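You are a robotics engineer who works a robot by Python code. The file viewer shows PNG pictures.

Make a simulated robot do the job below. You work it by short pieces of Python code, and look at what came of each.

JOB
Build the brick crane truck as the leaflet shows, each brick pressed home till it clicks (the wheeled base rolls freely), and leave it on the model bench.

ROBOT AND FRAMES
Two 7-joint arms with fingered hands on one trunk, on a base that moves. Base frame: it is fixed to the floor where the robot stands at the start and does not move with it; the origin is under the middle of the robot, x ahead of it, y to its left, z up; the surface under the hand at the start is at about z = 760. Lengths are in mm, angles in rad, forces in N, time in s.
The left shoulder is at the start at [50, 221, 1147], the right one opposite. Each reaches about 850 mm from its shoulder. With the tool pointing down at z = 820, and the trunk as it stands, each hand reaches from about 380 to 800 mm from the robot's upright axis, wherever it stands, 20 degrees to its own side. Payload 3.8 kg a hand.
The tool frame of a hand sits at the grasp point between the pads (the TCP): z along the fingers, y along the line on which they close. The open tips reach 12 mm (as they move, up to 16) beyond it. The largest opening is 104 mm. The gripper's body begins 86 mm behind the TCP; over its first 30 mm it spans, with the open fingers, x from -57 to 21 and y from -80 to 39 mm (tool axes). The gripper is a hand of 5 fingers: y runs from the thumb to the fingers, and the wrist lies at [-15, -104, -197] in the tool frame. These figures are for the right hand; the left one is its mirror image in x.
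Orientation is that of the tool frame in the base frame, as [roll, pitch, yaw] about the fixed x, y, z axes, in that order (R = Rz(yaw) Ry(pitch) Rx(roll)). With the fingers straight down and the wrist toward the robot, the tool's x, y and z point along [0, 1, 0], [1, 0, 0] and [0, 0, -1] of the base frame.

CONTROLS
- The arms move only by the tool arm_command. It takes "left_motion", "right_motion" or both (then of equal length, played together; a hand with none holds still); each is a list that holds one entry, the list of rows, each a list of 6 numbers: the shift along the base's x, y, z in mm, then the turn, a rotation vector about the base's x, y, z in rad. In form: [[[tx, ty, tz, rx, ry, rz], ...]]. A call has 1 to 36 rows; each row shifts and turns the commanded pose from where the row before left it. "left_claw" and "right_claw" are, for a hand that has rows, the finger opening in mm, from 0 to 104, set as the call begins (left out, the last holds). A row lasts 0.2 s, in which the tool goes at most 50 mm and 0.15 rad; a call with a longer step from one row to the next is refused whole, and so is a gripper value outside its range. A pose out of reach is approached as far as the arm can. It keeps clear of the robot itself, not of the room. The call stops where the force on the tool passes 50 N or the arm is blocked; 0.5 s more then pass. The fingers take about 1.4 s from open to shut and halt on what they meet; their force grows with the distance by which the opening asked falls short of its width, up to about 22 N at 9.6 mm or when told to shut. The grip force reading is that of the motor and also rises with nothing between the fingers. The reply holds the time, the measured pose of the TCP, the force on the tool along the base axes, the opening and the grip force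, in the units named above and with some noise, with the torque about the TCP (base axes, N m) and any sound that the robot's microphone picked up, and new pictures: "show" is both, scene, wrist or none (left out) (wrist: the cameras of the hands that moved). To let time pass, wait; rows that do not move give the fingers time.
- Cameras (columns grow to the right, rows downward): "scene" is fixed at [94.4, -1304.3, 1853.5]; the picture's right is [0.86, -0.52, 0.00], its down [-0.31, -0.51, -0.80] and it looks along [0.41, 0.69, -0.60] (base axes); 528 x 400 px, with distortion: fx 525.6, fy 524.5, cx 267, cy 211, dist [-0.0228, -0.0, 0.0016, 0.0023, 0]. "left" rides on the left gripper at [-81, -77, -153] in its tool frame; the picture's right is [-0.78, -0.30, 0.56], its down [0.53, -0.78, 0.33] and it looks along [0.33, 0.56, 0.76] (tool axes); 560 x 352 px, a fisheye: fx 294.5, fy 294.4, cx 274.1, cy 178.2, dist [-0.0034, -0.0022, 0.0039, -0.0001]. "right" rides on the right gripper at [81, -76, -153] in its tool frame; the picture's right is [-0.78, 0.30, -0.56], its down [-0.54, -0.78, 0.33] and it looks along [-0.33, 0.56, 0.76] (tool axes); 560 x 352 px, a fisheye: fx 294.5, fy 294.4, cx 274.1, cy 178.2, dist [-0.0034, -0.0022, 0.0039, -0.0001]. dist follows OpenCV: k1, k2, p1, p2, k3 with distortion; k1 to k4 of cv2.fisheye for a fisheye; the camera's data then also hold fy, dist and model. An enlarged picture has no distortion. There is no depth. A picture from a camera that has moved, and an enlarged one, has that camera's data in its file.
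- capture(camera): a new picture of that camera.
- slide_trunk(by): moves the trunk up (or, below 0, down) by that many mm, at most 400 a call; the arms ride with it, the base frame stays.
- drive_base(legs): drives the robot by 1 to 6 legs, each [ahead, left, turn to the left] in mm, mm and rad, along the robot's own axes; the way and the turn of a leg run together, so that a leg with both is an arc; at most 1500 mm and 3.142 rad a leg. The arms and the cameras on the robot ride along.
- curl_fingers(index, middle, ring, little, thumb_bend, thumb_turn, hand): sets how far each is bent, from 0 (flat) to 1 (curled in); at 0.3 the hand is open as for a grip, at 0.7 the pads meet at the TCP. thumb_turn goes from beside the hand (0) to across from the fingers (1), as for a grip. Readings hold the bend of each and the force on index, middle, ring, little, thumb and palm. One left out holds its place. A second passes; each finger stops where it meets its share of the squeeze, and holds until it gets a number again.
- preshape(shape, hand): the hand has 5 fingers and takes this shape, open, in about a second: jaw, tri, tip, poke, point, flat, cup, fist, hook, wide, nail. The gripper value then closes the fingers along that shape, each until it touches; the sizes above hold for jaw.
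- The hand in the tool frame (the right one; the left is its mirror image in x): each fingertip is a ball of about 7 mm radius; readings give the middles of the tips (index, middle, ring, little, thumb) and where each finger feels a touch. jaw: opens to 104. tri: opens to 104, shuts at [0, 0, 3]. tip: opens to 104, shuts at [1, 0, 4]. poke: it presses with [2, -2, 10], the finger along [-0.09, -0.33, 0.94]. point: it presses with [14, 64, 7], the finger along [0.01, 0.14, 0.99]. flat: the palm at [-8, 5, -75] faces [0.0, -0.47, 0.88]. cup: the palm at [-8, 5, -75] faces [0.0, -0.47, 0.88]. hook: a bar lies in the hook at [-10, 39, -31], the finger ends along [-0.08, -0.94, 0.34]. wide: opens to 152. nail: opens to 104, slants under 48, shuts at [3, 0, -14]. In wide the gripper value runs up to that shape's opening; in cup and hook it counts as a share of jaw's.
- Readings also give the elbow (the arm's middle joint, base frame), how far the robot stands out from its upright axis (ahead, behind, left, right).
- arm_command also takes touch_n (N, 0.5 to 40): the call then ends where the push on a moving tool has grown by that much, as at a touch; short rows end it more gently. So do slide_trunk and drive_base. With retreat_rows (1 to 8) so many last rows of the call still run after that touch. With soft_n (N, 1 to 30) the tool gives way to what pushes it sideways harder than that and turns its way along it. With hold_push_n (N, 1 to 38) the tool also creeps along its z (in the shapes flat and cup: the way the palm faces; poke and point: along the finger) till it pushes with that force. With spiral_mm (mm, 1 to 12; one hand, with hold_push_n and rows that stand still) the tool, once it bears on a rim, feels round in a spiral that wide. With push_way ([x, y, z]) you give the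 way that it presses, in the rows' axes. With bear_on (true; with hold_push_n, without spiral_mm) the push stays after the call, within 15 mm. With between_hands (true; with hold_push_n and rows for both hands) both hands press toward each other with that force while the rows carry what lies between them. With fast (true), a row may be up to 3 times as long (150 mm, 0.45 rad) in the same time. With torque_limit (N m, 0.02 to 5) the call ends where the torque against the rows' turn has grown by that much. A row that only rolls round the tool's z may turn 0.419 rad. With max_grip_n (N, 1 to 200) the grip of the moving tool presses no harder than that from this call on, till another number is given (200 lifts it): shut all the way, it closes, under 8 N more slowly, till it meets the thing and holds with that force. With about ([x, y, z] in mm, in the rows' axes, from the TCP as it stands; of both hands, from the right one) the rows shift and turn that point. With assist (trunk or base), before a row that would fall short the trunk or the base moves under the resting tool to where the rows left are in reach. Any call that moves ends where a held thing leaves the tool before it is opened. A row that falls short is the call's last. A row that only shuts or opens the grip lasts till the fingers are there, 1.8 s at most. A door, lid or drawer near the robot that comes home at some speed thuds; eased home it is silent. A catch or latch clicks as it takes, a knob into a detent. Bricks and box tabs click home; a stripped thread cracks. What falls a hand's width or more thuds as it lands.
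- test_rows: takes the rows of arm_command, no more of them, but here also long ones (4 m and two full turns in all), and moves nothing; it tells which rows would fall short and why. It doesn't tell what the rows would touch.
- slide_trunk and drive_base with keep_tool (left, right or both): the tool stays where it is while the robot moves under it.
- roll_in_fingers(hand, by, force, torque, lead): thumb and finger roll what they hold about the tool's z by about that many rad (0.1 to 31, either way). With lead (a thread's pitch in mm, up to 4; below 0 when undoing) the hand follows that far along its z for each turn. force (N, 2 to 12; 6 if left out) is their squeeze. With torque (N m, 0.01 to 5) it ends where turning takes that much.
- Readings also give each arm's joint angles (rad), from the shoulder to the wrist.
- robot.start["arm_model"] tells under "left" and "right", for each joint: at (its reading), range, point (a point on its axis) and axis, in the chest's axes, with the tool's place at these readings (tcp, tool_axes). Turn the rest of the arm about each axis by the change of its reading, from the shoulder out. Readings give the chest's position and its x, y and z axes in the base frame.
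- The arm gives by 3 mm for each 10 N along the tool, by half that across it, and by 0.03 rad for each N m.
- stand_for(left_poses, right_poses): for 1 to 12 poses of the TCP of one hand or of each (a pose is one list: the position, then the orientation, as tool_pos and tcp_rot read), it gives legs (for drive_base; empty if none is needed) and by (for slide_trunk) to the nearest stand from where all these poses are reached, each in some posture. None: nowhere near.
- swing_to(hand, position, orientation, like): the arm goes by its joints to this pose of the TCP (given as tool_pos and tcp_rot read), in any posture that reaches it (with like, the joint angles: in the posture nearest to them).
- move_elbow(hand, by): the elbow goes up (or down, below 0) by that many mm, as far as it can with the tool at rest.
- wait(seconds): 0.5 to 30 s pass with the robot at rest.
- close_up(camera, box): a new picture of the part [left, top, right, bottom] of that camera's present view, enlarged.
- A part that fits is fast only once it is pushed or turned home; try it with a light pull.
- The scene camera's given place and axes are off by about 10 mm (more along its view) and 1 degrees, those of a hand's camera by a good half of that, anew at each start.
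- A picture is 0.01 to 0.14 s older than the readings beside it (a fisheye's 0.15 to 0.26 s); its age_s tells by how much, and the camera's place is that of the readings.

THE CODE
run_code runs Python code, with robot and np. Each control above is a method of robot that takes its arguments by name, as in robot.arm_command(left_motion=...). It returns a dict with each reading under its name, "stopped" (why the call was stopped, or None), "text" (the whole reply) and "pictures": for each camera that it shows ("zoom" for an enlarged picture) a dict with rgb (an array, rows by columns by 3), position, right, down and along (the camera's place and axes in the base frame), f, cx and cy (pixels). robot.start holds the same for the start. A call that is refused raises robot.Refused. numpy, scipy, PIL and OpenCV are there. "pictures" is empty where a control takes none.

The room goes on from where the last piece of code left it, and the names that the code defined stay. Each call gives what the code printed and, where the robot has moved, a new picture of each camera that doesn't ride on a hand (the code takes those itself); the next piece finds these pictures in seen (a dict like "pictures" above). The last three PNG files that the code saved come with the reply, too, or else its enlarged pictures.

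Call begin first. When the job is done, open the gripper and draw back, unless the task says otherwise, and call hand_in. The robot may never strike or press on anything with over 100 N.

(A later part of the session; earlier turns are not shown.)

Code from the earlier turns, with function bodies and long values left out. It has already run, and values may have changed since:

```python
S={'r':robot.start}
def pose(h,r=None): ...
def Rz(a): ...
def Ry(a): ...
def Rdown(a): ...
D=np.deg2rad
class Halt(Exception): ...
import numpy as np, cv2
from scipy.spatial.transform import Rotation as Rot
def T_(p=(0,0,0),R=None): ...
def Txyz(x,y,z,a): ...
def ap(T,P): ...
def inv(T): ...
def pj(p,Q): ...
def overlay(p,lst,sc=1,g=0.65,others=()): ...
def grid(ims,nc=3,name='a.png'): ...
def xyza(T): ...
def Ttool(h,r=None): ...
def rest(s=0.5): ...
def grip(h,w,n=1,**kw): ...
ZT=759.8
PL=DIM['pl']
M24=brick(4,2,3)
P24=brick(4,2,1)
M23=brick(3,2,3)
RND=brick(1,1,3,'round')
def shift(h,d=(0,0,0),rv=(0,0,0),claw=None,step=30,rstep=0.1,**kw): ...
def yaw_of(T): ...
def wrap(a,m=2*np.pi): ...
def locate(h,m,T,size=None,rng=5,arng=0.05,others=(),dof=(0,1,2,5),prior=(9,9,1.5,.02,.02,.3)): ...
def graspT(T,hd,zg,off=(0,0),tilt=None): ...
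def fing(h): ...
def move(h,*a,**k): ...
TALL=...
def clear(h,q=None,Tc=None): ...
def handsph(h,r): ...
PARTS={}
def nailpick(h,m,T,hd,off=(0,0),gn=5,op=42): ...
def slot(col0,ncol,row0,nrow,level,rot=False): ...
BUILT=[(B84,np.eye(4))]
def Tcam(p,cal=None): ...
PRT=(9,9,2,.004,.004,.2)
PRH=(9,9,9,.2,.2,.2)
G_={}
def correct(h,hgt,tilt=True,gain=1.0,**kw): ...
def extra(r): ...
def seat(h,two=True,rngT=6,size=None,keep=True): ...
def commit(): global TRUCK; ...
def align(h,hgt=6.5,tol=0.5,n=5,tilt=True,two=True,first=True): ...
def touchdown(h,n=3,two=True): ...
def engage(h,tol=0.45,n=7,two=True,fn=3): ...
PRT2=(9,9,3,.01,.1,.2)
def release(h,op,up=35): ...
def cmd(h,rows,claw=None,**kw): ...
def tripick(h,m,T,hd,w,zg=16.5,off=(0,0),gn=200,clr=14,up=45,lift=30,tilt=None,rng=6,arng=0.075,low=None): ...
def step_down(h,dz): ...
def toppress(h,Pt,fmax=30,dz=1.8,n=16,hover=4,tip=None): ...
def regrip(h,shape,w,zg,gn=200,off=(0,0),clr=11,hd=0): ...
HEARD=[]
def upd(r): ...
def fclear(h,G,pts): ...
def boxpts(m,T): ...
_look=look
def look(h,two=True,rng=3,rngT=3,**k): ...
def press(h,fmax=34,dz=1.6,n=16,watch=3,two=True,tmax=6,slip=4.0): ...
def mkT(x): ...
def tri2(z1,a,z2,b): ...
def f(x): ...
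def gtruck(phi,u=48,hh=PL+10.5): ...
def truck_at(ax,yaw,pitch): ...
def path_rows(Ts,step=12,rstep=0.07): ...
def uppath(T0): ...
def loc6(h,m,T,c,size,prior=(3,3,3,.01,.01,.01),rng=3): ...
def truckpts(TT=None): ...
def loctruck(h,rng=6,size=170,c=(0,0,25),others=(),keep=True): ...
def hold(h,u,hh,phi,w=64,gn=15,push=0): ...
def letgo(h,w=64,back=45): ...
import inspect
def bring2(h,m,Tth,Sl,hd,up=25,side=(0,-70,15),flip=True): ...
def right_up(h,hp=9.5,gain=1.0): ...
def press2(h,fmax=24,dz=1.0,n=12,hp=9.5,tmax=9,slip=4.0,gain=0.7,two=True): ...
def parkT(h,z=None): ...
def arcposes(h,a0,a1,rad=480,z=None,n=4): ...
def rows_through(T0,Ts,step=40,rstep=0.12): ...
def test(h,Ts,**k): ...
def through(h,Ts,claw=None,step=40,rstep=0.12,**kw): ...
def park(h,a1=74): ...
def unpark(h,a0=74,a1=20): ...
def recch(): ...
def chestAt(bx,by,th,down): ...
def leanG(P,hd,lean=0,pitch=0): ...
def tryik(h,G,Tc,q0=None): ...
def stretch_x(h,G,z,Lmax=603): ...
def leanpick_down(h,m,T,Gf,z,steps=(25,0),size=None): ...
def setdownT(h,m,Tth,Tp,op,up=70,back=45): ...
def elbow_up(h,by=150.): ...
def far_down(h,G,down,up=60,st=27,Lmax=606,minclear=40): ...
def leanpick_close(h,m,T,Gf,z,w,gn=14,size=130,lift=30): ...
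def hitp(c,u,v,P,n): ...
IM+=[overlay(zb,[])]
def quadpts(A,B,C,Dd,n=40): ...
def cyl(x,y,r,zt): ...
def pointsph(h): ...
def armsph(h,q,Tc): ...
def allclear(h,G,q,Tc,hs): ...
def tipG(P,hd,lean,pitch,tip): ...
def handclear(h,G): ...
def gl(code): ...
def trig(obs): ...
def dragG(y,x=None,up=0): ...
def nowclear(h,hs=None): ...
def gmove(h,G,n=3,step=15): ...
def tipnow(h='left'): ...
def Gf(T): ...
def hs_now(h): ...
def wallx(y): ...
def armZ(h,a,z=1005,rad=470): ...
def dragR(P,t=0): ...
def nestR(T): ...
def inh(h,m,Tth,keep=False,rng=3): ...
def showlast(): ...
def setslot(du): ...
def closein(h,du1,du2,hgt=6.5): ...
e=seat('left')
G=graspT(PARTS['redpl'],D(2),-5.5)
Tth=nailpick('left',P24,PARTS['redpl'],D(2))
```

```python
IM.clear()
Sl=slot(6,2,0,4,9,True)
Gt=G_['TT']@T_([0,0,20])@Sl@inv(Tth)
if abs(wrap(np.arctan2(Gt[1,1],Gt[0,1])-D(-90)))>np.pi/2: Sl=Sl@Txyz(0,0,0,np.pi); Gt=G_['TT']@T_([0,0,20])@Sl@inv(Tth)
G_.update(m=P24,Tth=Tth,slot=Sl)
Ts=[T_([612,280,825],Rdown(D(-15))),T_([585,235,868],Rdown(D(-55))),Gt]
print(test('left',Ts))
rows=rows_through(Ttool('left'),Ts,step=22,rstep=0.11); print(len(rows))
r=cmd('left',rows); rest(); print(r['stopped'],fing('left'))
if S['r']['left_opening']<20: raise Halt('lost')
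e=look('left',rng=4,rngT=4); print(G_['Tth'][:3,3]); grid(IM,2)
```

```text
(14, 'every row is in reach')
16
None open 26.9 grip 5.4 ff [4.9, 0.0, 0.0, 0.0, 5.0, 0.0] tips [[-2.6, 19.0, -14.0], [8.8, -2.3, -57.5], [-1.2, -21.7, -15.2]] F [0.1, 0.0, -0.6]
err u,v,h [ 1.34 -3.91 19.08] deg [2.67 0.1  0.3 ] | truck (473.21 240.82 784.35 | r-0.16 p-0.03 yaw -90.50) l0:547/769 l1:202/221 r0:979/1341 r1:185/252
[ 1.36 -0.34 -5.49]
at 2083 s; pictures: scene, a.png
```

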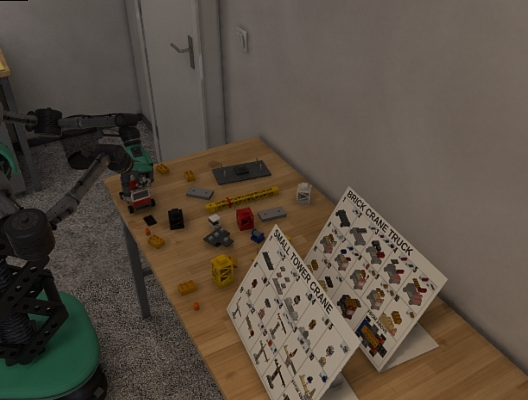

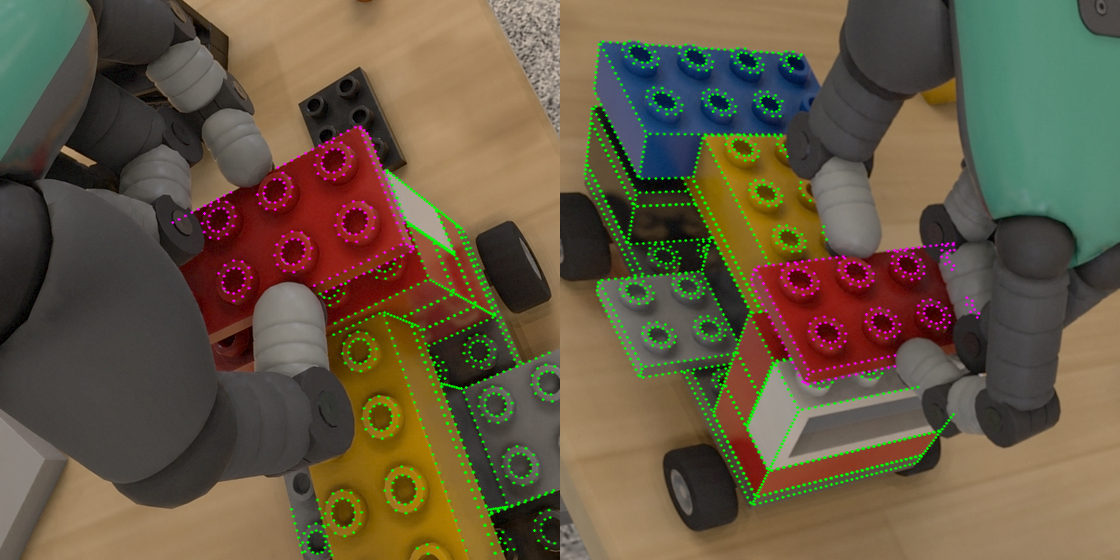

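```python
IM.clear()
correct('left',8.5)
e=align('left',hgt=6,tol=0.45,first=False,n=4)
e=touchdown('left',n=1.5); ok=engage('left',fn=1.5); print(ok,G_['TTraw'][2,2])
if ok:
    r=step_down('left',0.8); e=look('left',rng=0,rngT=2,keep=False)
    release('left',38,up=25); e=seat('left',keep=False)
showlast()
```

```text
err u,v,h [-1.48  1.83  8.99] deg [0.34 0.13 0.07] | truck (472.60 240.89 785.91 | r-0.23 p-0.08 yaw -90.48) l0:567/773 l1:204/221 r0:1006/1378 r1:193/267
err u,v,h [0.39 0.99 6.72] deg [0.36 0.22 0.08] | truck (471.29 241.17 785.15 | r-0.25 p-0.03 yaw -90.49) l0:561/771 l1:202/221 r0:984/1357 r1:183/266
err u,v,h [-0.1  -0.12  6.2 ] deg [-0.4  -0.28  0.06] | truck (472.59 241.04 786.32 | r-0.23 p-0.06 yaw -90.48) l0:578/777 l1:208/224 r0:985/1340 r1:192/262
[left] t=2087.9 p=[469.3 193.1 847.2] rpy=[-3.136, 0.152, 0.017] F=[0.9, 0.1, 1.4] open=26.8 grip=5.0 STOP:stopped in row 4 ( None
err u,v,h [ 0.05 -0.15  3.62] deg [-0.08 -0.64  0.05] | truck (472.58 241.10 784.50 | r-0.26 p-0.05 yaw -90.52) l0:539/741 l1:206/222 r0:960/1316 r1:190/247
[0.62, -0.24, 1.0]
True 0.9999893886993242
[469.8, 191.4, 847.8] [0.64, -0.13, 2.35] [6.0, 0.1, 0.0, 0.0, 6.1, 0.0] [[-2.6, 19.0, -14.0], [-1.2, -21.7, -15.2]] None None
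err u,v,h [ 0.05 -0.19  3.65] deg [-0.09 -0.69  0.02] | truck (472.87 239.76 786.14 | r-0.21 p-0.00 yaw -90.55) l0:563/760 l1:201/221 r0:975/1328 r1:187/260
seat u,v,h [ 0.04 -0.15  3.65] deg [-0.02 -0.63  0.03] | truck (472.47 241.32 785.32 | r-0.23 p0.00 yaw -90.56) l0:602/804 l1:247/258 r0:1101/1460 r1:251/298
at 2094 s; pictures: scene, a.png
```

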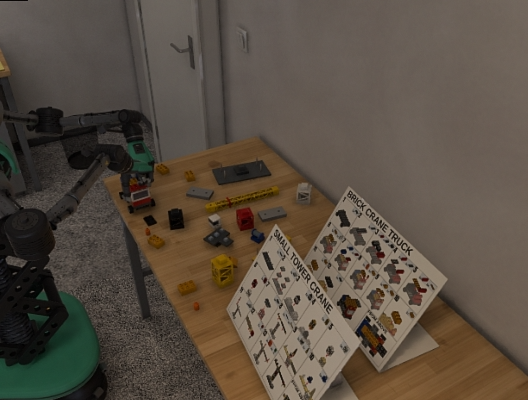

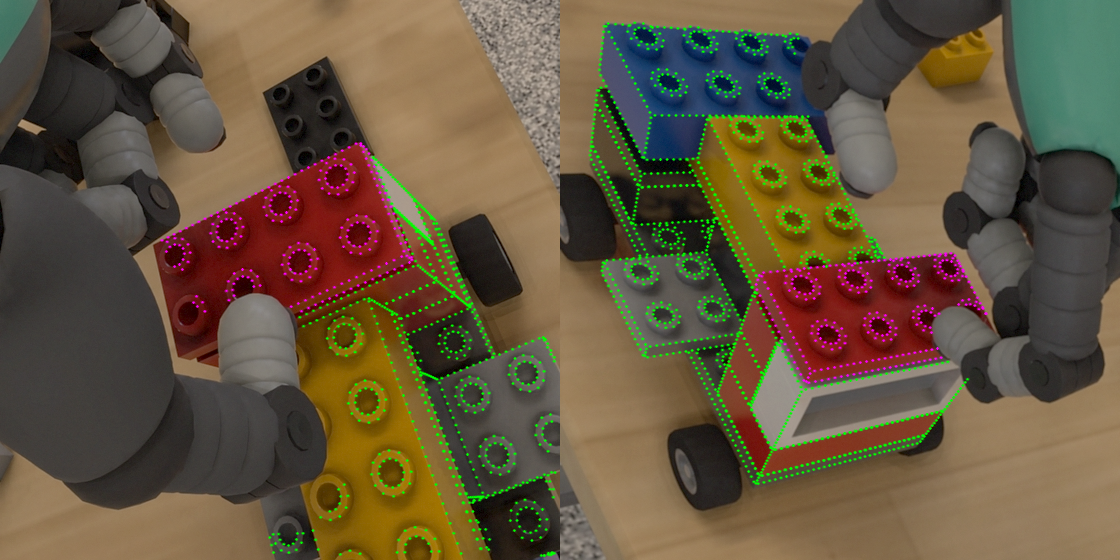

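```python
IM.clear()
shift('left',[0,10,45]); move('left',[455,390,930],Rdown(D(-20)),quiet=True); 
upd(robot.preshape(shape='tri',hand='left')); grip('left',80); rest()
def holdcheck(h,phis,us,hhs):
    sp=handsph(h,S['r']); TPs=ap(inv(G_['TT']),truckpts())
    for phi in phis:
      for u in us:
        for hh in hhs:
            o=[]
            for back in (0,25,50):
                G=gtruck(D(phi),u,hh)@T_([0,1.6,-back]); C=ap(G,sp[:,:3]); d=[(np.linalg.norm(TPs-c,axis=1).min()-r,k) for k,(c,r) in enumerate(zip(C,sp[:,3]))]; d.sort(); o.append((round(d[0][0],1),np.round(C[d[0][1]]).tolist()))
            print(phi,u,round(hh),o)
holdcheck('left',(-35,-40),(-48,),(PL+13,PL+16))
```

```text
-35 -48 19 [(np.float64(4.0), [-56.0, 48.0, 14.0]), (np.float64(6.1), [-63.0, -47.0, 41.0]), (np.float64(11.0), [-69.0, 49.0, 66.0])]
-35 -48 22 [(np.float64(6.1), [-48.0, -47.0, 23.0]), (np.float64(6.1), [-63.0, -47.0, 44.0]), (np.float64(11.4), [-77.0, -47.0, 64.0])]
-40 -48 19 [(np.float64(3.2), [-56.0, 48.0, 13.0]), (np.float64(6.1), [-65.0, -47.0, 39.0]), (np.float64(12.2), [-73.0, 49.0, 63.0])]
-40 -48 22 [(np.float64(6.1), [-48.0, -47.0, 23.0]), (np.float64(6.1), [-65.0, -47.0, 42.0]), (np.float64(12.7), [-73.0, 49.0, 66.0])]
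at 2101 s; pictures: scene
```

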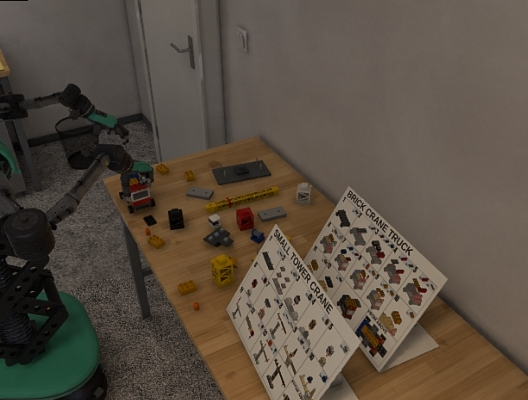

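```python
IM.clear()
keep={k:G_[k] for k in ('m','slot','TH')}
hold('left',-48,PL+14.5,D(-35)); IM.clear()
upd(robot.preshape(shape='tri',hand='right')); grip('right',75)
Tpl=G_['TT']@T_([0,0,3.5])@G_['slot']; G=graspT(Tpl,0,15)
move('right',G[:3,3]+[0,-60,50],G[:3,:3],quiet=True); gmove('right',T_([0,0,32])@G,n=4,step=12)
e=regrip('right','tri',64,15,gn=12,clr=11)
showlast(); print(S['r']['right_touch'])
```

```text
truck (472.54 241.01 786.82 | r0.00 p0.00 yaw -90.52) 1363 2066
truck (472.41 240.61 785.47 | r0.00 p0.00 yaw -90.57) 1358 2051
truck (472.31 241.24 786.17 | r0.00 p0.00 yaw -90.48) 1329 2048
open 56.8 grip 15.6 ff [7.2, 7.5, 0.0, 0.1, 14.6, 0.0] tips [[-8.6, 33.7, 4.0], [9.0, 34.1, 3.3], [-0.5, -38.6, 2.9]] F [-0.2, 0.1, -0.2]
truck (473.09 240.85 785.30 | r0.00 p0.00 yaw -90.39) 1263 1931
seat u,v,h [ 0.06 -0.11  3.55] deg [ 0.06 -0.79 -0.09] | truck (472.68 242.05 785.99 | r-0.19 p0.10 yaw -90.33) r0:787/992 r1:323/336 l0:803/1045 l1:291/329
  off by [  1.24   0.99 -32.02]
seat u,v,h [ 0.16 -0.06  3.48] deg [ 0.14 -0.83 -0.07] | truck (472.29 241.80 785.93 | r-0.23 p0.09 yaw -90.32) r0:751/952 r1:307/332 l0:790/1052 l1:280/318
  off by [  0.19   0.21 -11.66]
seat u,v,h [ 0.18 -0.03  3.46] deg [ 0.18 -0.86 -0.02] | truck (471.73 241.29 784.95 | r-0.24 p0.07 yaw -90.36) r0:760/983 r1:305/345 l0:788/1032 l1:279/323
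  off by [ 0.46 -0.24  0.25]
open 47.3 grip 5.1 ff [2.9, 4.1, 0.0, 0.0, 3.0, 0.1] tips [[8.6, 29.4, 4.1], [-9.0, 30.3, 4.0], [0.4, -33.0, 3.2]] F [2.7, -0.1, 3.3]
err u,v,h [ 0.14 -0.06  3.3 ] deg [ 0.33 -0.1  -0.11] | truck (471.31 242.19 786.56 | r-0.17 p0.06 yaw -90.53) r0:681/871 r1:233/259 l0:762/996 l1:216/255
[[8.0, 25.8, 7.0], [-8.0, 27.8, 9.0], None, None, [-0.4, -29.2, 6.5]]
at 2127 s; pictures: scene, a.png
```

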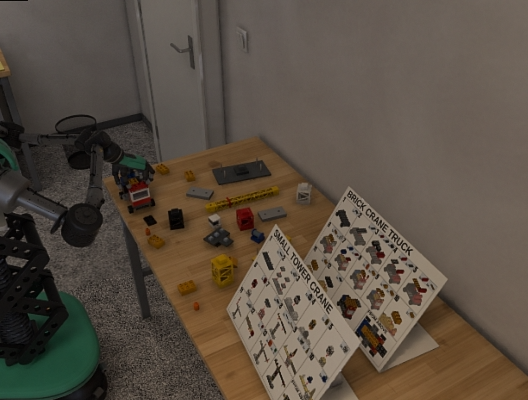

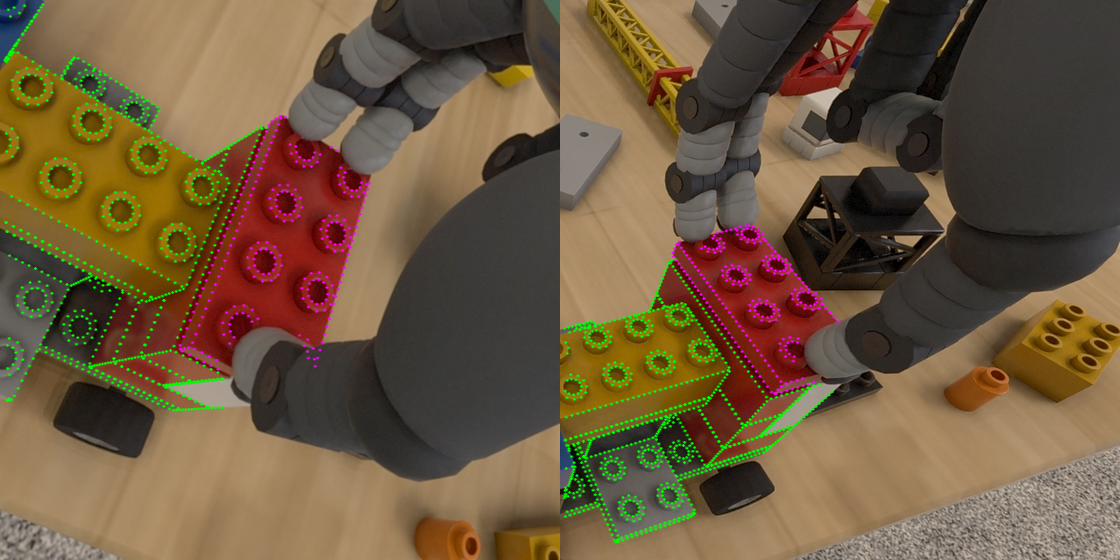

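```python
def press3(h,fmax=35,dz=1.5,n=22,tmax=7,k=0.5,two=True,maxrot=0.12):
    tot=np.zeros(3); z0=pose(h)[0][2]; h0=G_['e'][2]; F=0
    for j in range(n):
        e=G_['e']; R=G_['TTraw'][:3,:3]
        rv=-k*R@np.deg2rad([e[3],e[4],0]); nr=np.linalg.norm(rv)
        if nr>0.02: rv*=0.02/nr
        if F<10 or nr<0.003 or np.linalg.norm(tot+rv)>maxrot: rv*=0
        tot+=rv; d=[0,0,-dz if F<fmax-2 else 0]
        r=cmd(h,[list(np.array(d)/2)+list(rv/2)]*2+[[0]*6]*2)
        Fv=r.get(h+'_mean force',r[h+'_wrist_force']); F=Fv[2]; print(r[h+'_tool_pos'],Fv,r[h+'_finger forces'],np.round(tot,3),r.get('heard'),r['stopped'])
        if 'click' in str(r.get('heard')): return True
        if r['stopped']: raise Halt(r['stopped'])
        if z0-r[h+'_tool_pos'][2]>h0+7.5: print('sank too far'); return False
        if F>10 or j%2:
            e=look(h,two=two,rng=0,rngT=2,keep=False,prT=PRT2)
            if abs(e[3])>tmax or abs(e[4])>tmax or G_['TTraw'][2,2]<np.cos(D(2.5)) or max(abs(e[0]),abs(e[1]))>1.2: return False
        if F>=fmax-2 and not rv.any(): return False
    return False
IM.clear()
print(press3('right')); e=look('right',rng=0,rngT=2,keep=False); showlast()
```

```text
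[475.2, 194.9, 868.9] [2.12, -0.56, 6.5] [2.7, 4.7, 0.1, 0.1, 5.0, 0.1] [0. 0. 0.] None None
[475.2, 195.3, 867.9] [3.3, -0.92, 8.87] [3.3, 5.9, 0.1, 0.1, 6.5, 0.1] [0. 0. 0.] None None
err u,v,h [ 0.12 -0.06  3.17] deg [ 0.2   0.22 -0.07] | truck (471.42 243.13 785.42 | r-0.20 p0.07 yaw -90.54) r0:696/889 r1:231/261 l0:751/996 l1:216/250
[475.3, 195.3, 867.7] [2.87, -1.04, 11.25] [3.1, 6.1, 0.1, 0.1, 8.1, 0.1] [0. 0. 0.] None None
err u,v,h [ 0.12 -0.06  3.1 ] deg [ 0.25  0.18 -0.05] | truck (471.29 243.08 785.41 | r-0.21 p0.06 yaw -90.53) r0:701/908 r1:233/262 l0:766/1004 l1:211/250
[475.6, 195.1, 867.4] [1.52, -1.14, 14.22] [3.1, 7.2, 0.1, 0.0, 10.8, 0.0] [0. 0. 0.] None None
err u,v,h [ 0.07 -0.11  3.05] deg [ 0.32  0.12 -0.12] | truck (471.28 243.10 785.50 | r-0.21 p0.17 yaw -90.45) r0:705/906 r1:234/262 l0:762/996 l1:219/253
[476.5, 193.8, 868.8] [1.33, -1.27, 16.15] [3.2, 7.8, 0.0, 0.0, 11.9, 0.1] [-0.  0.  0.] None None
err u,v,h [ 0.11 -0.09  2.91] deg [ 0.4   0.07 -0.15] | truck (472.83 242.41 784.56 | r-0.20 p0.25 yaw -90.44) r0:739/932 r1:240/273 l0:759/995 l1:224/267
[475.1, 194.7, 868.8] [2.9, -1.59, 17.35] [3.8, 9.5, 0.0, 0.0, 10.2, 0.0] [-0.    0.01  0.  ] None None
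err u,v,h [ 0.13 -0.07  2.73] deg [ 0.17  0.21 -0.08] | truck (473.07 243.23 786.21 | r-0.19 p0.33 yaw -90.34) r0:714/908 r1:241/265 l0:754/998 l1:220/259
[474.9, 194.5, 868.6] [4.1, -0.39, 19.22] [7.8, 11.7, 0.0, 0.0, 17.7, 0.0] [-0.    0.01  0.  ] None None
err u,v,h [ 0.16 -0.08  2.54] deg [ 0.36  0.29 -0.07] | truck (473.11 243.02 786.18 | r-0.12 p0.41 yaw -90.25) r0:698/893 r1:234/263 l0:769/1002 l1:224/261
[475.4, 193.6, 864.6] [3.34, -0.81, 17.91] [7.7, 10.7, 0.1, 0.1, 17.9, 0.1] [-0.    0.01  0.  ] None None
err u,v,h [-0.17 -0.32  0.57] deg [ 0.12  0.71 -0.17] | truck (471.83 242.68 785.28 | r-0.21 p0.35 yaw -90.26) r0:668/884 r1:199/260 l0:753/989 l1:200/257
  NOTE ['heard: click']
[475.6, 193.5, 864.3] [2.84, -0.92, 22.02] [7.8, 12.4, 0.0, 0.1, 19.2, 0.0] [-0.01  0.01  0.  ] click None
True
err u,v,h [-0.11 -0.27  0.32] deg [ 0.03  0.04 -0.12] | truck (472.08 243.88 785.75 | r-0.20 p0.49 yaw -90.17) r0:647/871 r1:194/259 l0:728/977 l1:193/276
at 2139 s; pictures: scene, a.png
```

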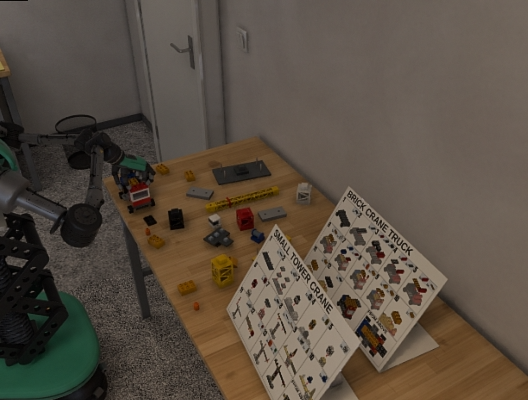

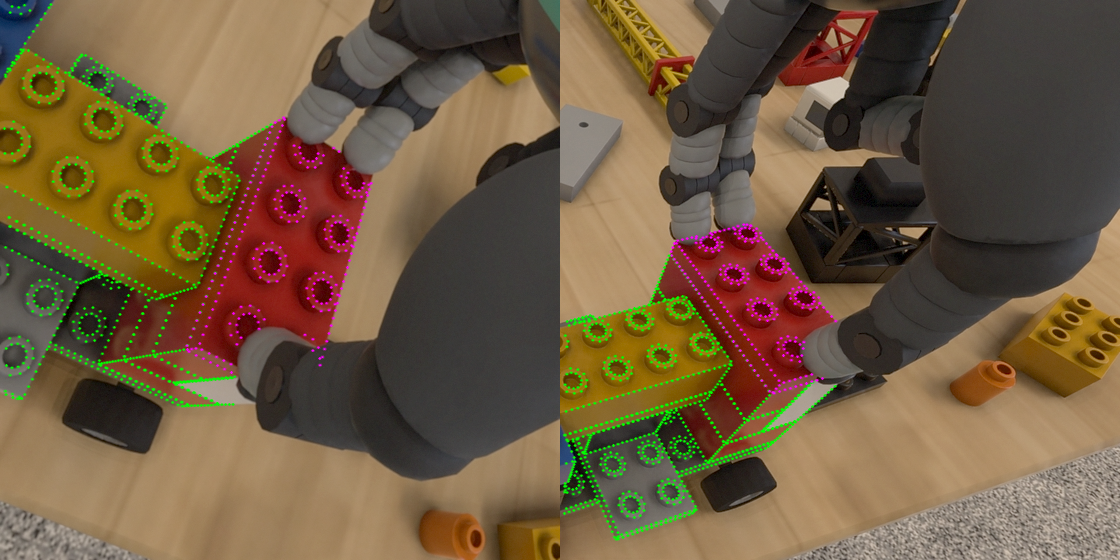

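```python
IM.clear()
release('right',75,up=40); e=seat('right')
if abs(e[2])<0.6: commit()
print(len(BUILT)); TALL[-1]=(472,242,72,862)
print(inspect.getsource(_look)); print(RND.keys(),len(RND['P']),np.ptp(RND['P'],axis=0),np.unique(np.round(RND['P'][:,2],1)),np.unique(np.round(np.hypot(RND['P'][:,0],RND['P'][:,1]),1)),PRH,PRT,PRT2)
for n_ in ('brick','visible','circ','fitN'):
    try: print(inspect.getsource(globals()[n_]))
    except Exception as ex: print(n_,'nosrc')
shift('right',[0,-60,15]); move('right',[439,46,860],Rdown(0),quiet=True,claw=30); rest()
To,i,z=locate('right',RND,PARTS['orA'],size=70,rng=5,arng=0,dof=(0,1,2)); print(xyza(To),i['inl'],i['nvis']); IM.append(overlay(z,[(RND,To)])); grid(IM,3)
```

```text
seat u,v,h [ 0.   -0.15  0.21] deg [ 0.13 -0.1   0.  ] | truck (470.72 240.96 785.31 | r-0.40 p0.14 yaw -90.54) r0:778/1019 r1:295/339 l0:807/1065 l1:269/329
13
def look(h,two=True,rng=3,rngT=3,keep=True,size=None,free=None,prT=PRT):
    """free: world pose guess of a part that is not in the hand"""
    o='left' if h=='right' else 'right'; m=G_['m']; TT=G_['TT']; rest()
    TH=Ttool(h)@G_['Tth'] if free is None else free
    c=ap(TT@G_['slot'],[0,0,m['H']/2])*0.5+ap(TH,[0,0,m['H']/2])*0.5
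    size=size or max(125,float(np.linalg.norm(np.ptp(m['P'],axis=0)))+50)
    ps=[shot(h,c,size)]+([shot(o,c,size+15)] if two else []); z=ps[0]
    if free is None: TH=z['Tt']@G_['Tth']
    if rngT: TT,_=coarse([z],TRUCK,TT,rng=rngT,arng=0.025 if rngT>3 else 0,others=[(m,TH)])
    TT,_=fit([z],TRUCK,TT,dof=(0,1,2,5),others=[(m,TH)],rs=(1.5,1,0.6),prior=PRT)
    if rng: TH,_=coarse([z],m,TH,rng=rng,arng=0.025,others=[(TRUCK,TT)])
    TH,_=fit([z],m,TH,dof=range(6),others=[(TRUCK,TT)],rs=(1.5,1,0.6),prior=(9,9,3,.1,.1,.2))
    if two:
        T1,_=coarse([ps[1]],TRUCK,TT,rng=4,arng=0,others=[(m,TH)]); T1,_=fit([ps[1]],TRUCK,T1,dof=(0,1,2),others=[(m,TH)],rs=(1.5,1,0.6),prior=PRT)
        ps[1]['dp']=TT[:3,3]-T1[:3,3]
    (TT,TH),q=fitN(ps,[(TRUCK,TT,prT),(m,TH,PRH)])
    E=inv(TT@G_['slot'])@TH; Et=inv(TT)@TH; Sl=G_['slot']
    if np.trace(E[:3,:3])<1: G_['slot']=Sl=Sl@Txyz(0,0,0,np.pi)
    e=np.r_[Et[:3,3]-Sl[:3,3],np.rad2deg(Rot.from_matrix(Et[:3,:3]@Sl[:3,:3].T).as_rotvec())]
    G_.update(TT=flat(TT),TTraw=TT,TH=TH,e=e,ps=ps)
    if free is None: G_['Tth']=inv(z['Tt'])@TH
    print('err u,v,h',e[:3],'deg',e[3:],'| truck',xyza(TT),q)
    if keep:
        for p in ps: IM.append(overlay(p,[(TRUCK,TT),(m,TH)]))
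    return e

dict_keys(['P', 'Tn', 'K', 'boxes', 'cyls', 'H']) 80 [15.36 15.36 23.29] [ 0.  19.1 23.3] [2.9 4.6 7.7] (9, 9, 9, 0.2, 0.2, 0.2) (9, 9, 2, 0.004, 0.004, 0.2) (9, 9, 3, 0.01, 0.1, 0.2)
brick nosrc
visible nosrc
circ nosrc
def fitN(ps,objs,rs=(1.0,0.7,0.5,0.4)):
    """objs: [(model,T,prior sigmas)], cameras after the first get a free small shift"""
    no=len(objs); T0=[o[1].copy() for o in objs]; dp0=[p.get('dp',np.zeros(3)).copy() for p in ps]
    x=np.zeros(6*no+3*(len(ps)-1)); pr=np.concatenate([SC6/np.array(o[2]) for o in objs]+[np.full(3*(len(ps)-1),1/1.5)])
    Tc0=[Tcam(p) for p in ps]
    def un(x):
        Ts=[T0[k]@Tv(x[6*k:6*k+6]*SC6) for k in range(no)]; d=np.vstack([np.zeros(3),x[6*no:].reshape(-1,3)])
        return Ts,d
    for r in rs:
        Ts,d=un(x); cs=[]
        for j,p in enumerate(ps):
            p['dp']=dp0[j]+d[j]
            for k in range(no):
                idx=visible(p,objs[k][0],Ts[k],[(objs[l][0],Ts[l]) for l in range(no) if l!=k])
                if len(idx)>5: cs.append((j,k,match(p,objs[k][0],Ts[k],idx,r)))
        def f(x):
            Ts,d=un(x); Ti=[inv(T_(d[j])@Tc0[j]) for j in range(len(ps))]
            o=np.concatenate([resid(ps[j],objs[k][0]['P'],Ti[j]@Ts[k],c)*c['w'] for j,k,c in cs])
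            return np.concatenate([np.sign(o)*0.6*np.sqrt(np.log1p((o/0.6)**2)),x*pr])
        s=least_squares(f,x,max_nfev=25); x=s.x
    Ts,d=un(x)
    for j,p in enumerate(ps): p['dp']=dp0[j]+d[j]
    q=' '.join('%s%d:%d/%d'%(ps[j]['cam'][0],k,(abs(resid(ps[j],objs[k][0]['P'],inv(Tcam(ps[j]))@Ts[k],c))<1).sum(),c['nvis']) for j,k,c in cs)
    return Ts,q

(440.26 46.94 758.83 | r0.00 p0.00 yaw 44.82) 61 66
at 2150 s; pictures: scene, a.png
```

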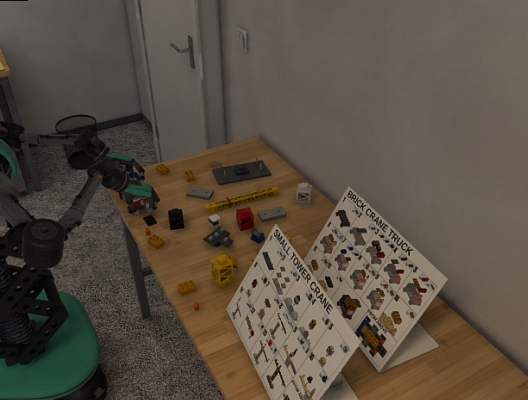

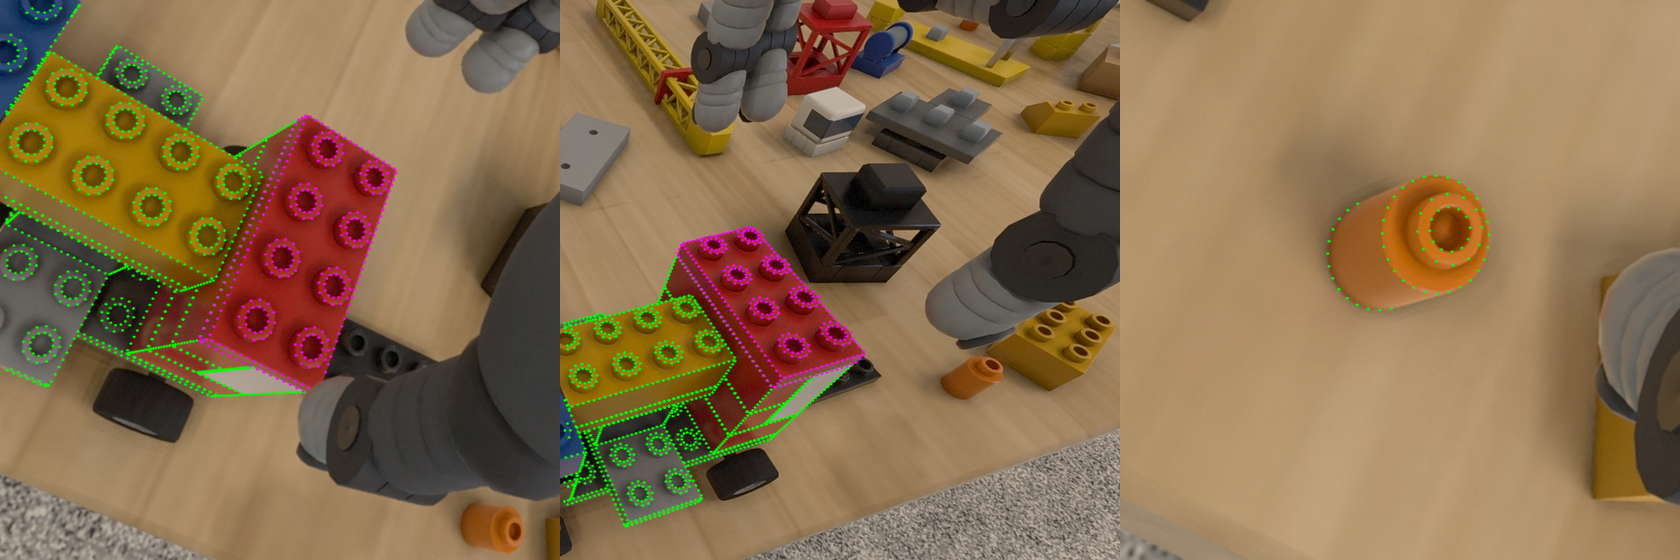

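```python
IM.clear()
_locate1=locate; _look1=look
def locate(h,m,T,size=None,rng=5,arng=0.05,others=(),dof=(0,1,2,5),**k):
    if m is RND: return _locate1(h,m,T,size=size or 60,rng=rng,arng=0,others=others,dof=tuple(d for d in dof if d!=5),**k)
    return _locate1(h,m,T,size=size,rng=rng,arng=arng,others=others,dof=dof,**k)
def look(h,**k):
    if G_['m'] is not RND: return _look1(h,**k)
    k.setdefault('size',105); e=_look1(h,**k); Z=T_((0,0,0),Rz(-D(e[5]))); G_['TH']=G_['TH']@Z; G_['Tth']=G_['Tth']@Z; e[5]=0; G_['e']=e; return e
upd(robot.preshape(shape='tri',hand='right'))
To=Txyz(To[0,3],To[1,3],ZT,0)
Tth=tripick('right',RND,To,0,13,zg=15.5,gn=7,clr=15,lift=25,arng=0)
print(np.rad2deg(Rot.from_matrix(Tth[:3,:3]).as_euler('xyz')))
grid(IM,3)
```

```text
seen (439.26 48.75 758.43 | r0.00 p0.00 yaw 0.00) 61 67
seen (439.68 48.03 759.27 | r0.00 p0.00 yaw 0.00) 54 62
to go [ -1.04  -1.99 -21.89]
off by [-1.08  0.12 -0.37]
open 7.4 grip 6.0 ff [2.9, 2.4, 0.0, 0.0, 5.0, 0.1] tips [[8.6, 8.3, 5.0], [-9.3, 12.1, 3.2], [0.2, -13.4, 2.8]] F [-0.5, -0.5, 1.0]
open 8.1 grip 6.7 ff [3.0, 3.7, 0.0, 0.0, 5.5, 0.0] tips [[9.3, 7.5, 3.7], [-8.8, 10.8, 4.4], [0.7, -12.0, 3.1]] F [-0.1, 0.8, 0.2] [[4.3, 4.9, 4.0], [-6.0, 6.9, 3.9], None, None, [-0.6, -6.7, 2.3]]
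held (443.27 46.18 782.62 | r-0.60 p1.80 yaw 0.05) | in tool [-2.25  2.26 18.59] 13 17 [0.573, 0.553, 1.279, 0.011, 0.008]
[179.82  -1.97  89.99]
at 2161 s; pictures: scene, a.png
```

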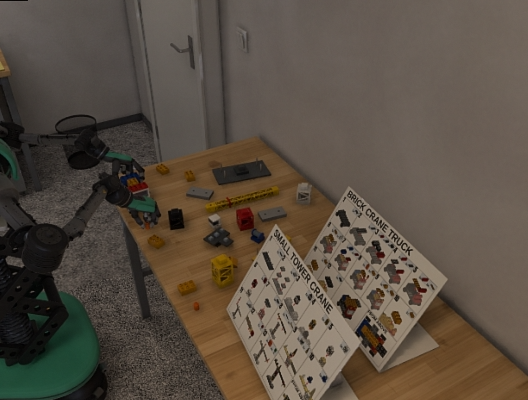

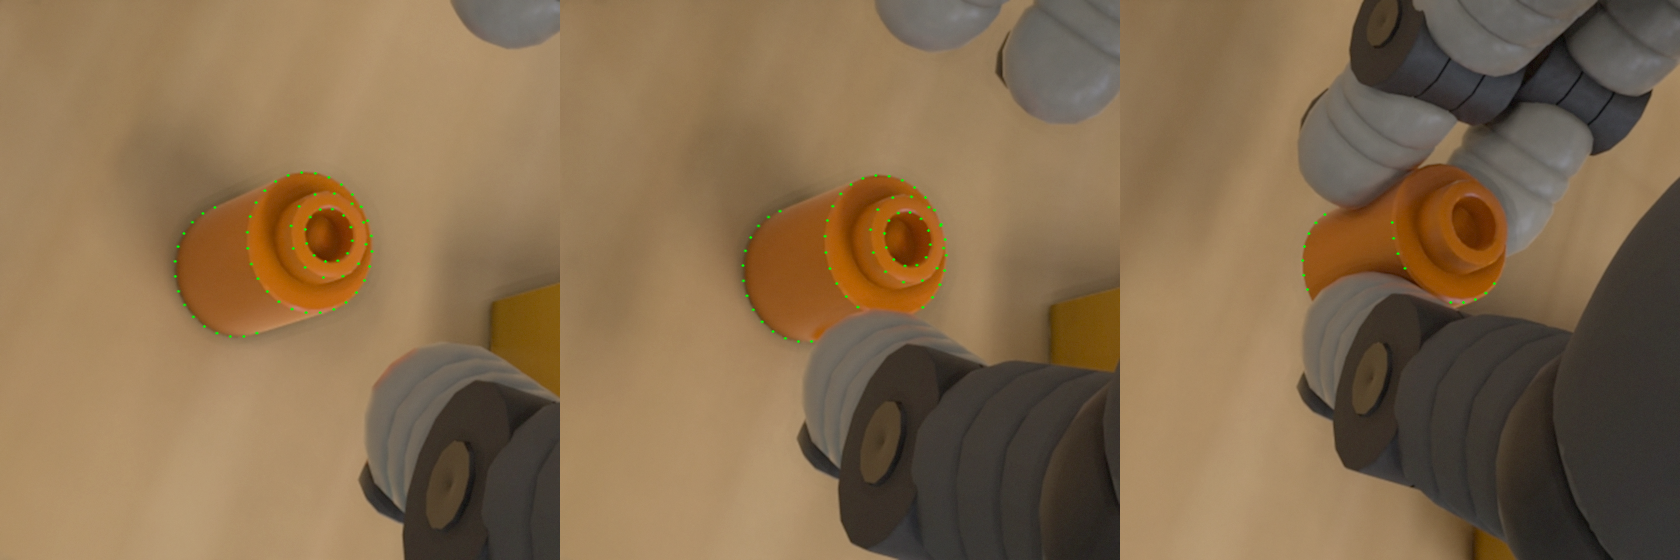

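```python
IM.clear()
MASKP={'thumb':False}
def addmask(z):
    m=np.zeros(z['rgb'].shape[:2],np.uint8); Ti=inv(Tcam(z))
    for h in ('left','right'):
        Tt=z['Tt'] if z['cam']==h else Ttool(h,z['r']); sp=handsph(h,z['r'])
        if MASKP['thumb']==h: sp=sp[(sp[:,1]<-5)&(np.abs(sp[:,0])<7)|(sp[:,2]<-50)]*[1,1,1,0.9]
        C=ap(Ti@Tt,sp[:,:3])
        for c,rr in zip(C,sp[:,3]):
            d=np.linalg.norm(c)
            if c[2]<rr+5 or d>z.get('dist_',1e9)+8: continue
            w=c/d; u=np.cross(w,[0,1,0]); u/=np.linalg.norm(u); v=np.cross(w,u); a=np.linspace(0,2*np.pi,20)[:,None]; k=rr/d
            Q=w*np.sqrt(1-k*k)+k*(u*np.cos(a)+v*np.sin(a))
            if Q[:,2].min()<0.05: continue
            cv2.fillConvexPoly(m,pj(z,Q).clip(-5000,5000).astype(np.int32),1)
    z['mask']=m>0
rr_=np.round(np.hypot(RND['P'][:,0],RND['P'][:,1]),2); keys=sorted({(float(a),round(float(b),2)) for a,b in zip(rr_,RND['P'][:,2])}); print(keys,RND['K'].shape,RND['Tn'].shape)
P_=[];Tn_=[];K_=[]
for r0,z0 in keys:
    k0=RND['K'][np.argmin(np.abs(rr_-r0)+np.abs(RND['P'][:,2]-z0))]; a=np.linspace(0,2*np.pi,int(r0*7)+6,endpoint=False)
    P_.append(np.c_[r0*np.cos(a),r0*np.sin(a),0*a+z0]); Tn_.append(np.c_[-np.sin(a),np.cos(a),0*a]); K_+= [k0]*len(a)
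RND['P']=np.vstack(P_); RND['Tn']=np.vstack(Tn_); RND['K']=np.array(K_); print(len(K_))
MASKP['thumb']='right'
Tth=T_([-0.3,-0.5,15.5],Rot.from_euler('xyz',[180,0,90],degrees=True).as_matrix())
Tth=inh('right',RND,Tth,keep=True,rng=2); grid(IM,1)
```

```text
[(2.91, 23.29), (4.64, 23.29), (7.73, 0.0), (7.73, 19.05)] (80,) (80, 3)
184
in tool [-1.36  1.25 16.58] deg [179.4  -2.4  90. ] 95 135 [3.0, 3.6, 0.0, 0.1, 5.6, 0.1] 8.1
at 2162 s; pictures: scene, a.png
```

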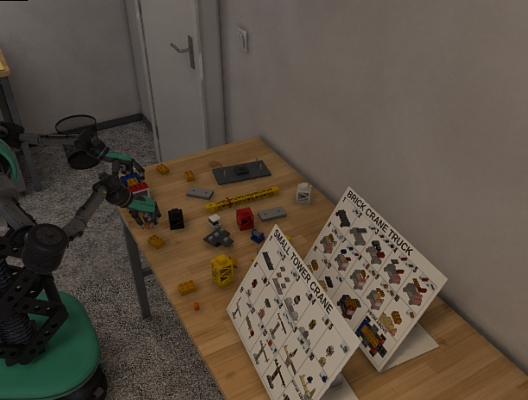

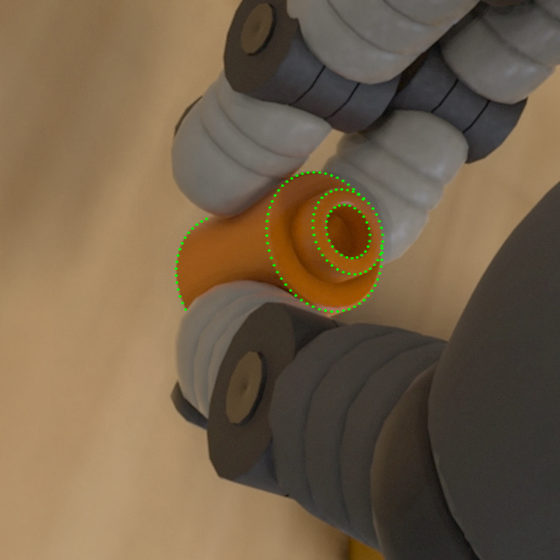

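```python
IM.clear()
shift('right',[0,0,105],step=20)
def rndslot(Sl,Tth):
    To=T_((0,0,0),Rdown(0))@Tth; return Txyz(*Sl[:3,3],wrap(yaw_of(To)-yaw_of(G_['TT'])))
Sl=rndslot(slot(7,1,3,1,10),Tth)
bring2('right',RND,Tth,Sl,0,up=16,side=(0,-45,12),flip=False)
e=look('right',rng=2,rngT=4); print(G_['Tth'][:3,3]); grid(IM,2)
```

```text
[right] t=2168.1 p=[493.3 186.3 890.3] rpy=[3.136, 0.001, 1.573] F=[0.4, -0.5, 0.3] open=7.9 grip=5.3
{'leaf': (402, 'elbow'), 'wall': (528, 'hand'), 'tall': (50, 'hand'), 'bench': (196, 'elbow')} [1.059, 0.672, -1.011, 2.018, 0.562, -1.564, 1.056]
err u,v,h [ 1.66 -1.76 17.99] deg [ 0.29 -1.8  -5.91] | truck (472.21 241.86 786.07 | r-0.12 p0.14 yaw -90.66) r0:510/661 r1:109/142 l0:506/660 l1:93/134
[-1.26  0.87 15.79]
at 2169 s; pictures: scene, a.png
```

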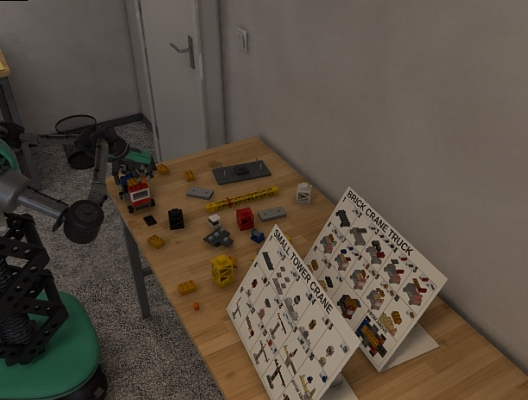

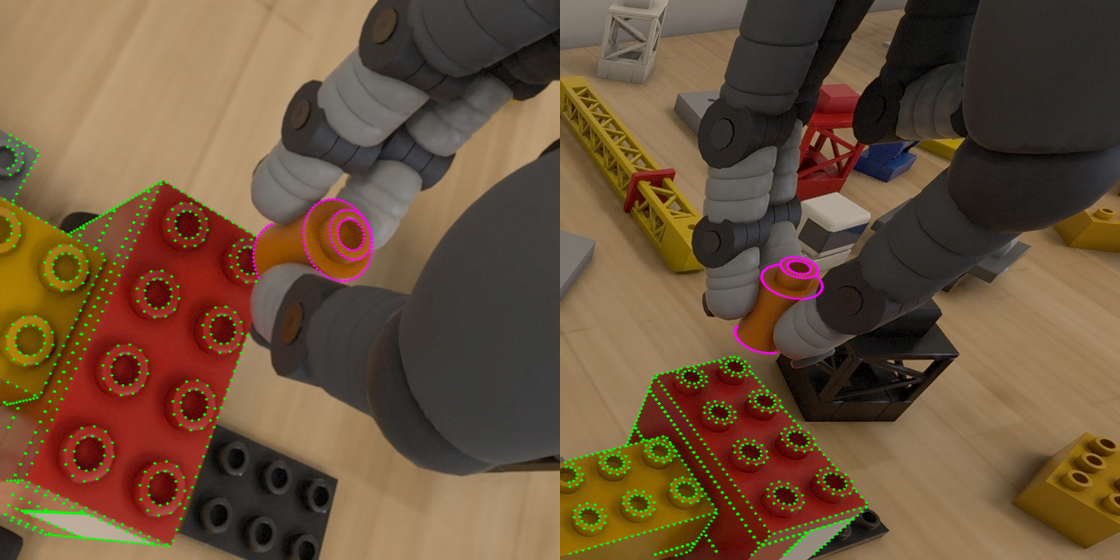

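```python
IM.clear()
correct('right',9)
e=align('right',hgt=6,tol=0.4,first=False,n=6)
e=touchdown('right',n=1.5); 
if 'click' not in str(S['r'].get('heard')): ok=engage('right',fn=1.5,tol=0.4); print(ok)
print(HEARD[-2:]); showlast()
```

```text
err u,v,h [ 0.1  -0.49  9.96] deg [-0.16 -0.07  2.47] | truck (473.45 242.69 786.37 | r-0.26 p0.09 yaw -90.49) r0:508/673 r1:118/141 l0:501/675 l1:94/134
err u,v,h [ 0.97 -0.77  5.7 ] deg [ 0.42  0.   -5.41] | truck (472.09 242.07 786.85 | r-0.33 p0.09 yaw -90.46) r0:500/667 r1:112/141 l0:487/653 l1:95/133
err u,v,h [0.8  1.25 6.1 ] deg [-0.27 -0.11  6.43] | truck (471.92 242.06 785.92 | r-0.16 p0.12 yaw -90.46) r0:486/639 r1:113/141 l0:503/658 l1:97/132
err u,v,h [ 1.14 -0.02  5.61] deg [-0.    0.06 -6.56] | truck (472.39 242.54 786.47 | r-0.14 p0.09 yaw -90.49) r0:511/677 r1:108/142 l0:480/655 l1:96/133
err u,v,h [-0.29 -0.23  5.27] deg [ 0.08 -0.02  2.07] | truck (473.40 243.49 785.64 | r-0.14 p0.13 yaw -90.48) r0:496/669 r1:118/141 l0:483/656 l1:99/134
[right] t=2175.7 p=[493.6 187.8 875.6] rpy=[3.141, -0.03, 1.572] F=[-0.1, 0.2, 0.8] open=7.6 grip=5.9 STOP:stopped in row 6 ( None
err u,v,h [-0.71 -0.39  4.4 ] deg [ 0.49 -1.35  2.57] | truck (471.68 243.02 785.38 | r-0.12 p0.10 yaw -90.54) r0:473/651 r1:112/141 l0:492/667 l1:105/135
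[-0.1, 0.04, 0.95]
err u,v,h [0.04 0.16 3.45] deg [-0.49 -1.94  4.64] | truck (471.83 244.12 785.69 | r-0.14 p0.07 yaw -90.60) r0:512/677 r1:119/140 l0:492/668 l1:99/131
  F [-0.33, -0.45, 1.26] None
True
[(2045.7, 'click'), (2138.6, 'click')]
at 2179 s; pictures: scene, a.png
```

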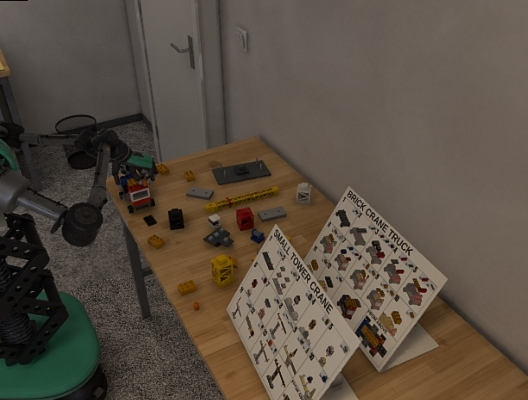

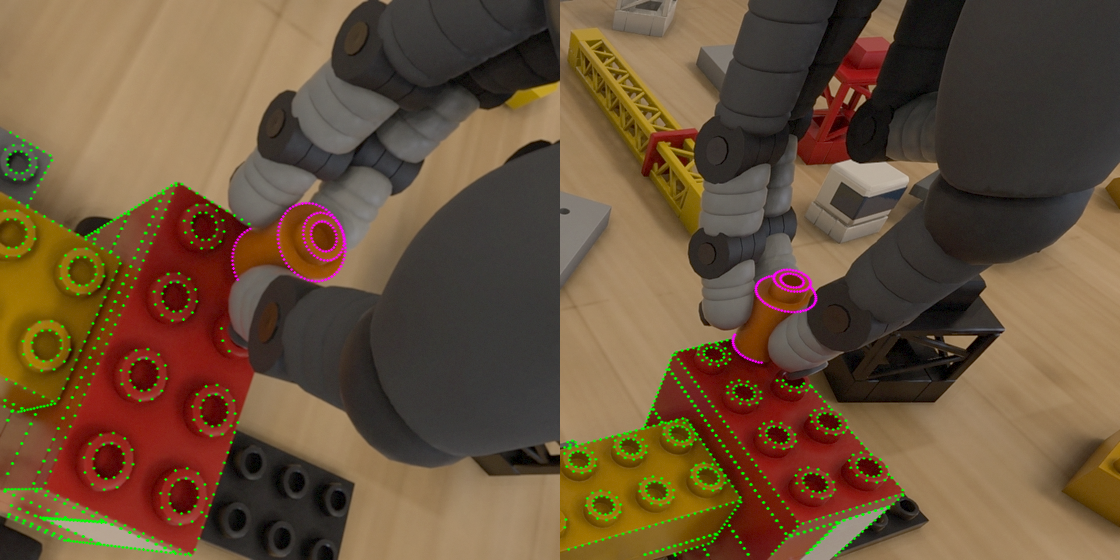

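```python
IM.clear()
grip('right',0,max_grip_n=11); rest(0.8); print(fing('right')); e=look('right',rng=0,rngT=2,keep=False)
if max(abs(e[0]),abs(e[1]))<0.6: print(press2('right',dz=0.9,n=10,hp=12,fmax=9,slip=2.5))
e=look('right',rng=0,rngT=2,keep=False); showlast(); print(S['r']['right_touch'])
```

```text
open 8.9 grip 8.1 ff [3.3, 5.9, 0.0, 0.1, 7.4, 0.0] tips [[8.1, 6.7, 3.7], [-8.7, 12.2, 3.3], [0.0, -11.8, 1.6]] F [-0.3, -0.7, 0.0]
err u,v,h [0.02 0.16 3.39] deg [-1.35 -2.42 -5.04] | truck (471.88 244.20 785.63 | r-0.12 p0.08 yaw -90.59) r0:511/689 r1:109/136 l0:504/679 l1:101/132
[494.4, 187.7, 874.5] [0.67, -0.02, 0.64] [3.6, 5.7, 0.0, 0.0, 7.2, 0.0] None None
err u,v,h [0.03 0.16 3.42] deg [-0.79 -1.27 -5.35] | truck (472.46 242.32 785.67 | r-0.15 p0.15 yaw -90.64) r0:498/674 r1:106/136 l0:486/680 l1:97/133
   in tool [-1.29  1.09 14.96]
[495.2, 187.3, 873.5] [0.74, 0.69, 2.82] [6.5, 7.7, 0.1, 0.1, 9.3, 0.0] None None
err u,v,h [0.01 0.14 3.18] deg [-1.01 -0.35 -4.98] | truck (472.42 243.16 786.54 | r-0.15 p0.10 yaw -90.64) r0:487/655 r1:103/138 l0:494/661 l1:91/132
   in tool [-0.86  1.25 14.97]
[494.9, 186.2, 873.7] [0.47, 0.51, 2.84] [5.4, 7.2, 0.1, 0.1, 10.2, 0.0] None None
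err u,v,h [0.02 0.19 2.25] deg [-1.35 -2.88  6.22] | truck (473.30 242.89 785.60 | r-0.20 p0.04 yaw -90.62) r0:487/669 r1:110/140 l0:486/657 l1:94/133
   in tool [-1.54  1.14 14.74]
[494.8, 185.7, 873.3] [0.77, 0.72, 2.94] [6.1, 7.6, 0.1, 0.1, 10.4, 0.1] None None
err u,v,h [0.07 0.14 2.03] deg [-0.72 -1.48 -4.95] | truck (473.26 242.79 785.67 | r-0.20 p0.13 yaw -90.61) r0:480/661 r1:107/139 l0:500/656 l1:97/135
   in tool [-1.49  1.13 14.59]
[495.0, 185.9, 871.2] [1.43, 1.13, 3.78] [6.4, 8.0, 0.1, 0.0, 10.1, 0.0] None None
err u,v,h [0.12 0.19 1.11] deg [ 0.04 -1.03 -5.08] | truck (472.68 241.87 785.12 | r-0.08 p0.15 yaw -90.71) r0:484/668 r1:108/141 l0:479/657 l1:94/132
   in tool [-1.52  1.6  14.65]
[494.3, 186.5, 870.9] [-0.43, 1.31, 6.39] [6.4, 7.2, 0.0, 0.0, 13.4, 0.1] None None
err u,v,h [0.1  0.11 1.02] deg [-0.69 -0.71 -5.7 ] | truck (470.87 241.84 785.80 | r-0.16 p0.46 yaw -90.54) r0:472/644 r1:108/138 l0:488/673 l1:92/135
   in tool [-1.29  1.37 14.71]
[494.1, 186.5, 870.9] [0.33, 2.05, 5.65] [6.7, 8.1, 0.1, 0.0, 13.3, 0.0] None None
err u,v,h [0.1  0.18 0.89] deg [-0.71 -0.46 -6.16] | truck (470.90 241.86 785.88 | r-0.16 p0.48 yaw -90.58) r0:491/669 r1:108/138 l0:490/688 l1:95/134
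   in tool [-1.27  1.55 14.82]
[494.1, 186.5, 870.9] [0.51, 1.8, 8.0] [6.8, 8.5, 0.0, 0.1, 15.0, 0.1] None None
err u,v,h [0.04 0.17 0.89] deg [-0.63 -0.31 -6.3 ] | truck (470.75 241.98 785.89 | r-0.16 p0.55 yaw -90.40) r0:483/667 r1:105/136 l0:472/664 l1:92/134
   in tool [-1.21  1.66 14.8 ]
[493.9, 186.7, 870.8] [0.42, 2.06, 9.96] [7.0, 8.7, 0.0, 0.0, 16.7, 0.1] None None
err u,v,h [0.12 0.1  0.83] deg [-0.75 -0.3   3.13] | truck (472.02 242.34 786.99 | r-0.18 p0.57 yaw -90.28) r0:494/666 r1:109/135 l0:473/659 l1:97/133
   in tool [-1.26  1.74 14.8 ]
False
err u,v,h [0.04 0.05 0.85] deg [-0.79 -0.14 -6.8 ] | truck (471.99 242.25 786.98 | r-0.16 p0.51 yaw -90.29) r0:467/643 r1:102/134 l0:467/647 l1:93/135
[[5.1, 5.6, 3.7], [-6.1, 7.5, 3.4], None, None, [0.7, -9.3, 6.2]]
at 2195 s; pictures: scene, a.png
```

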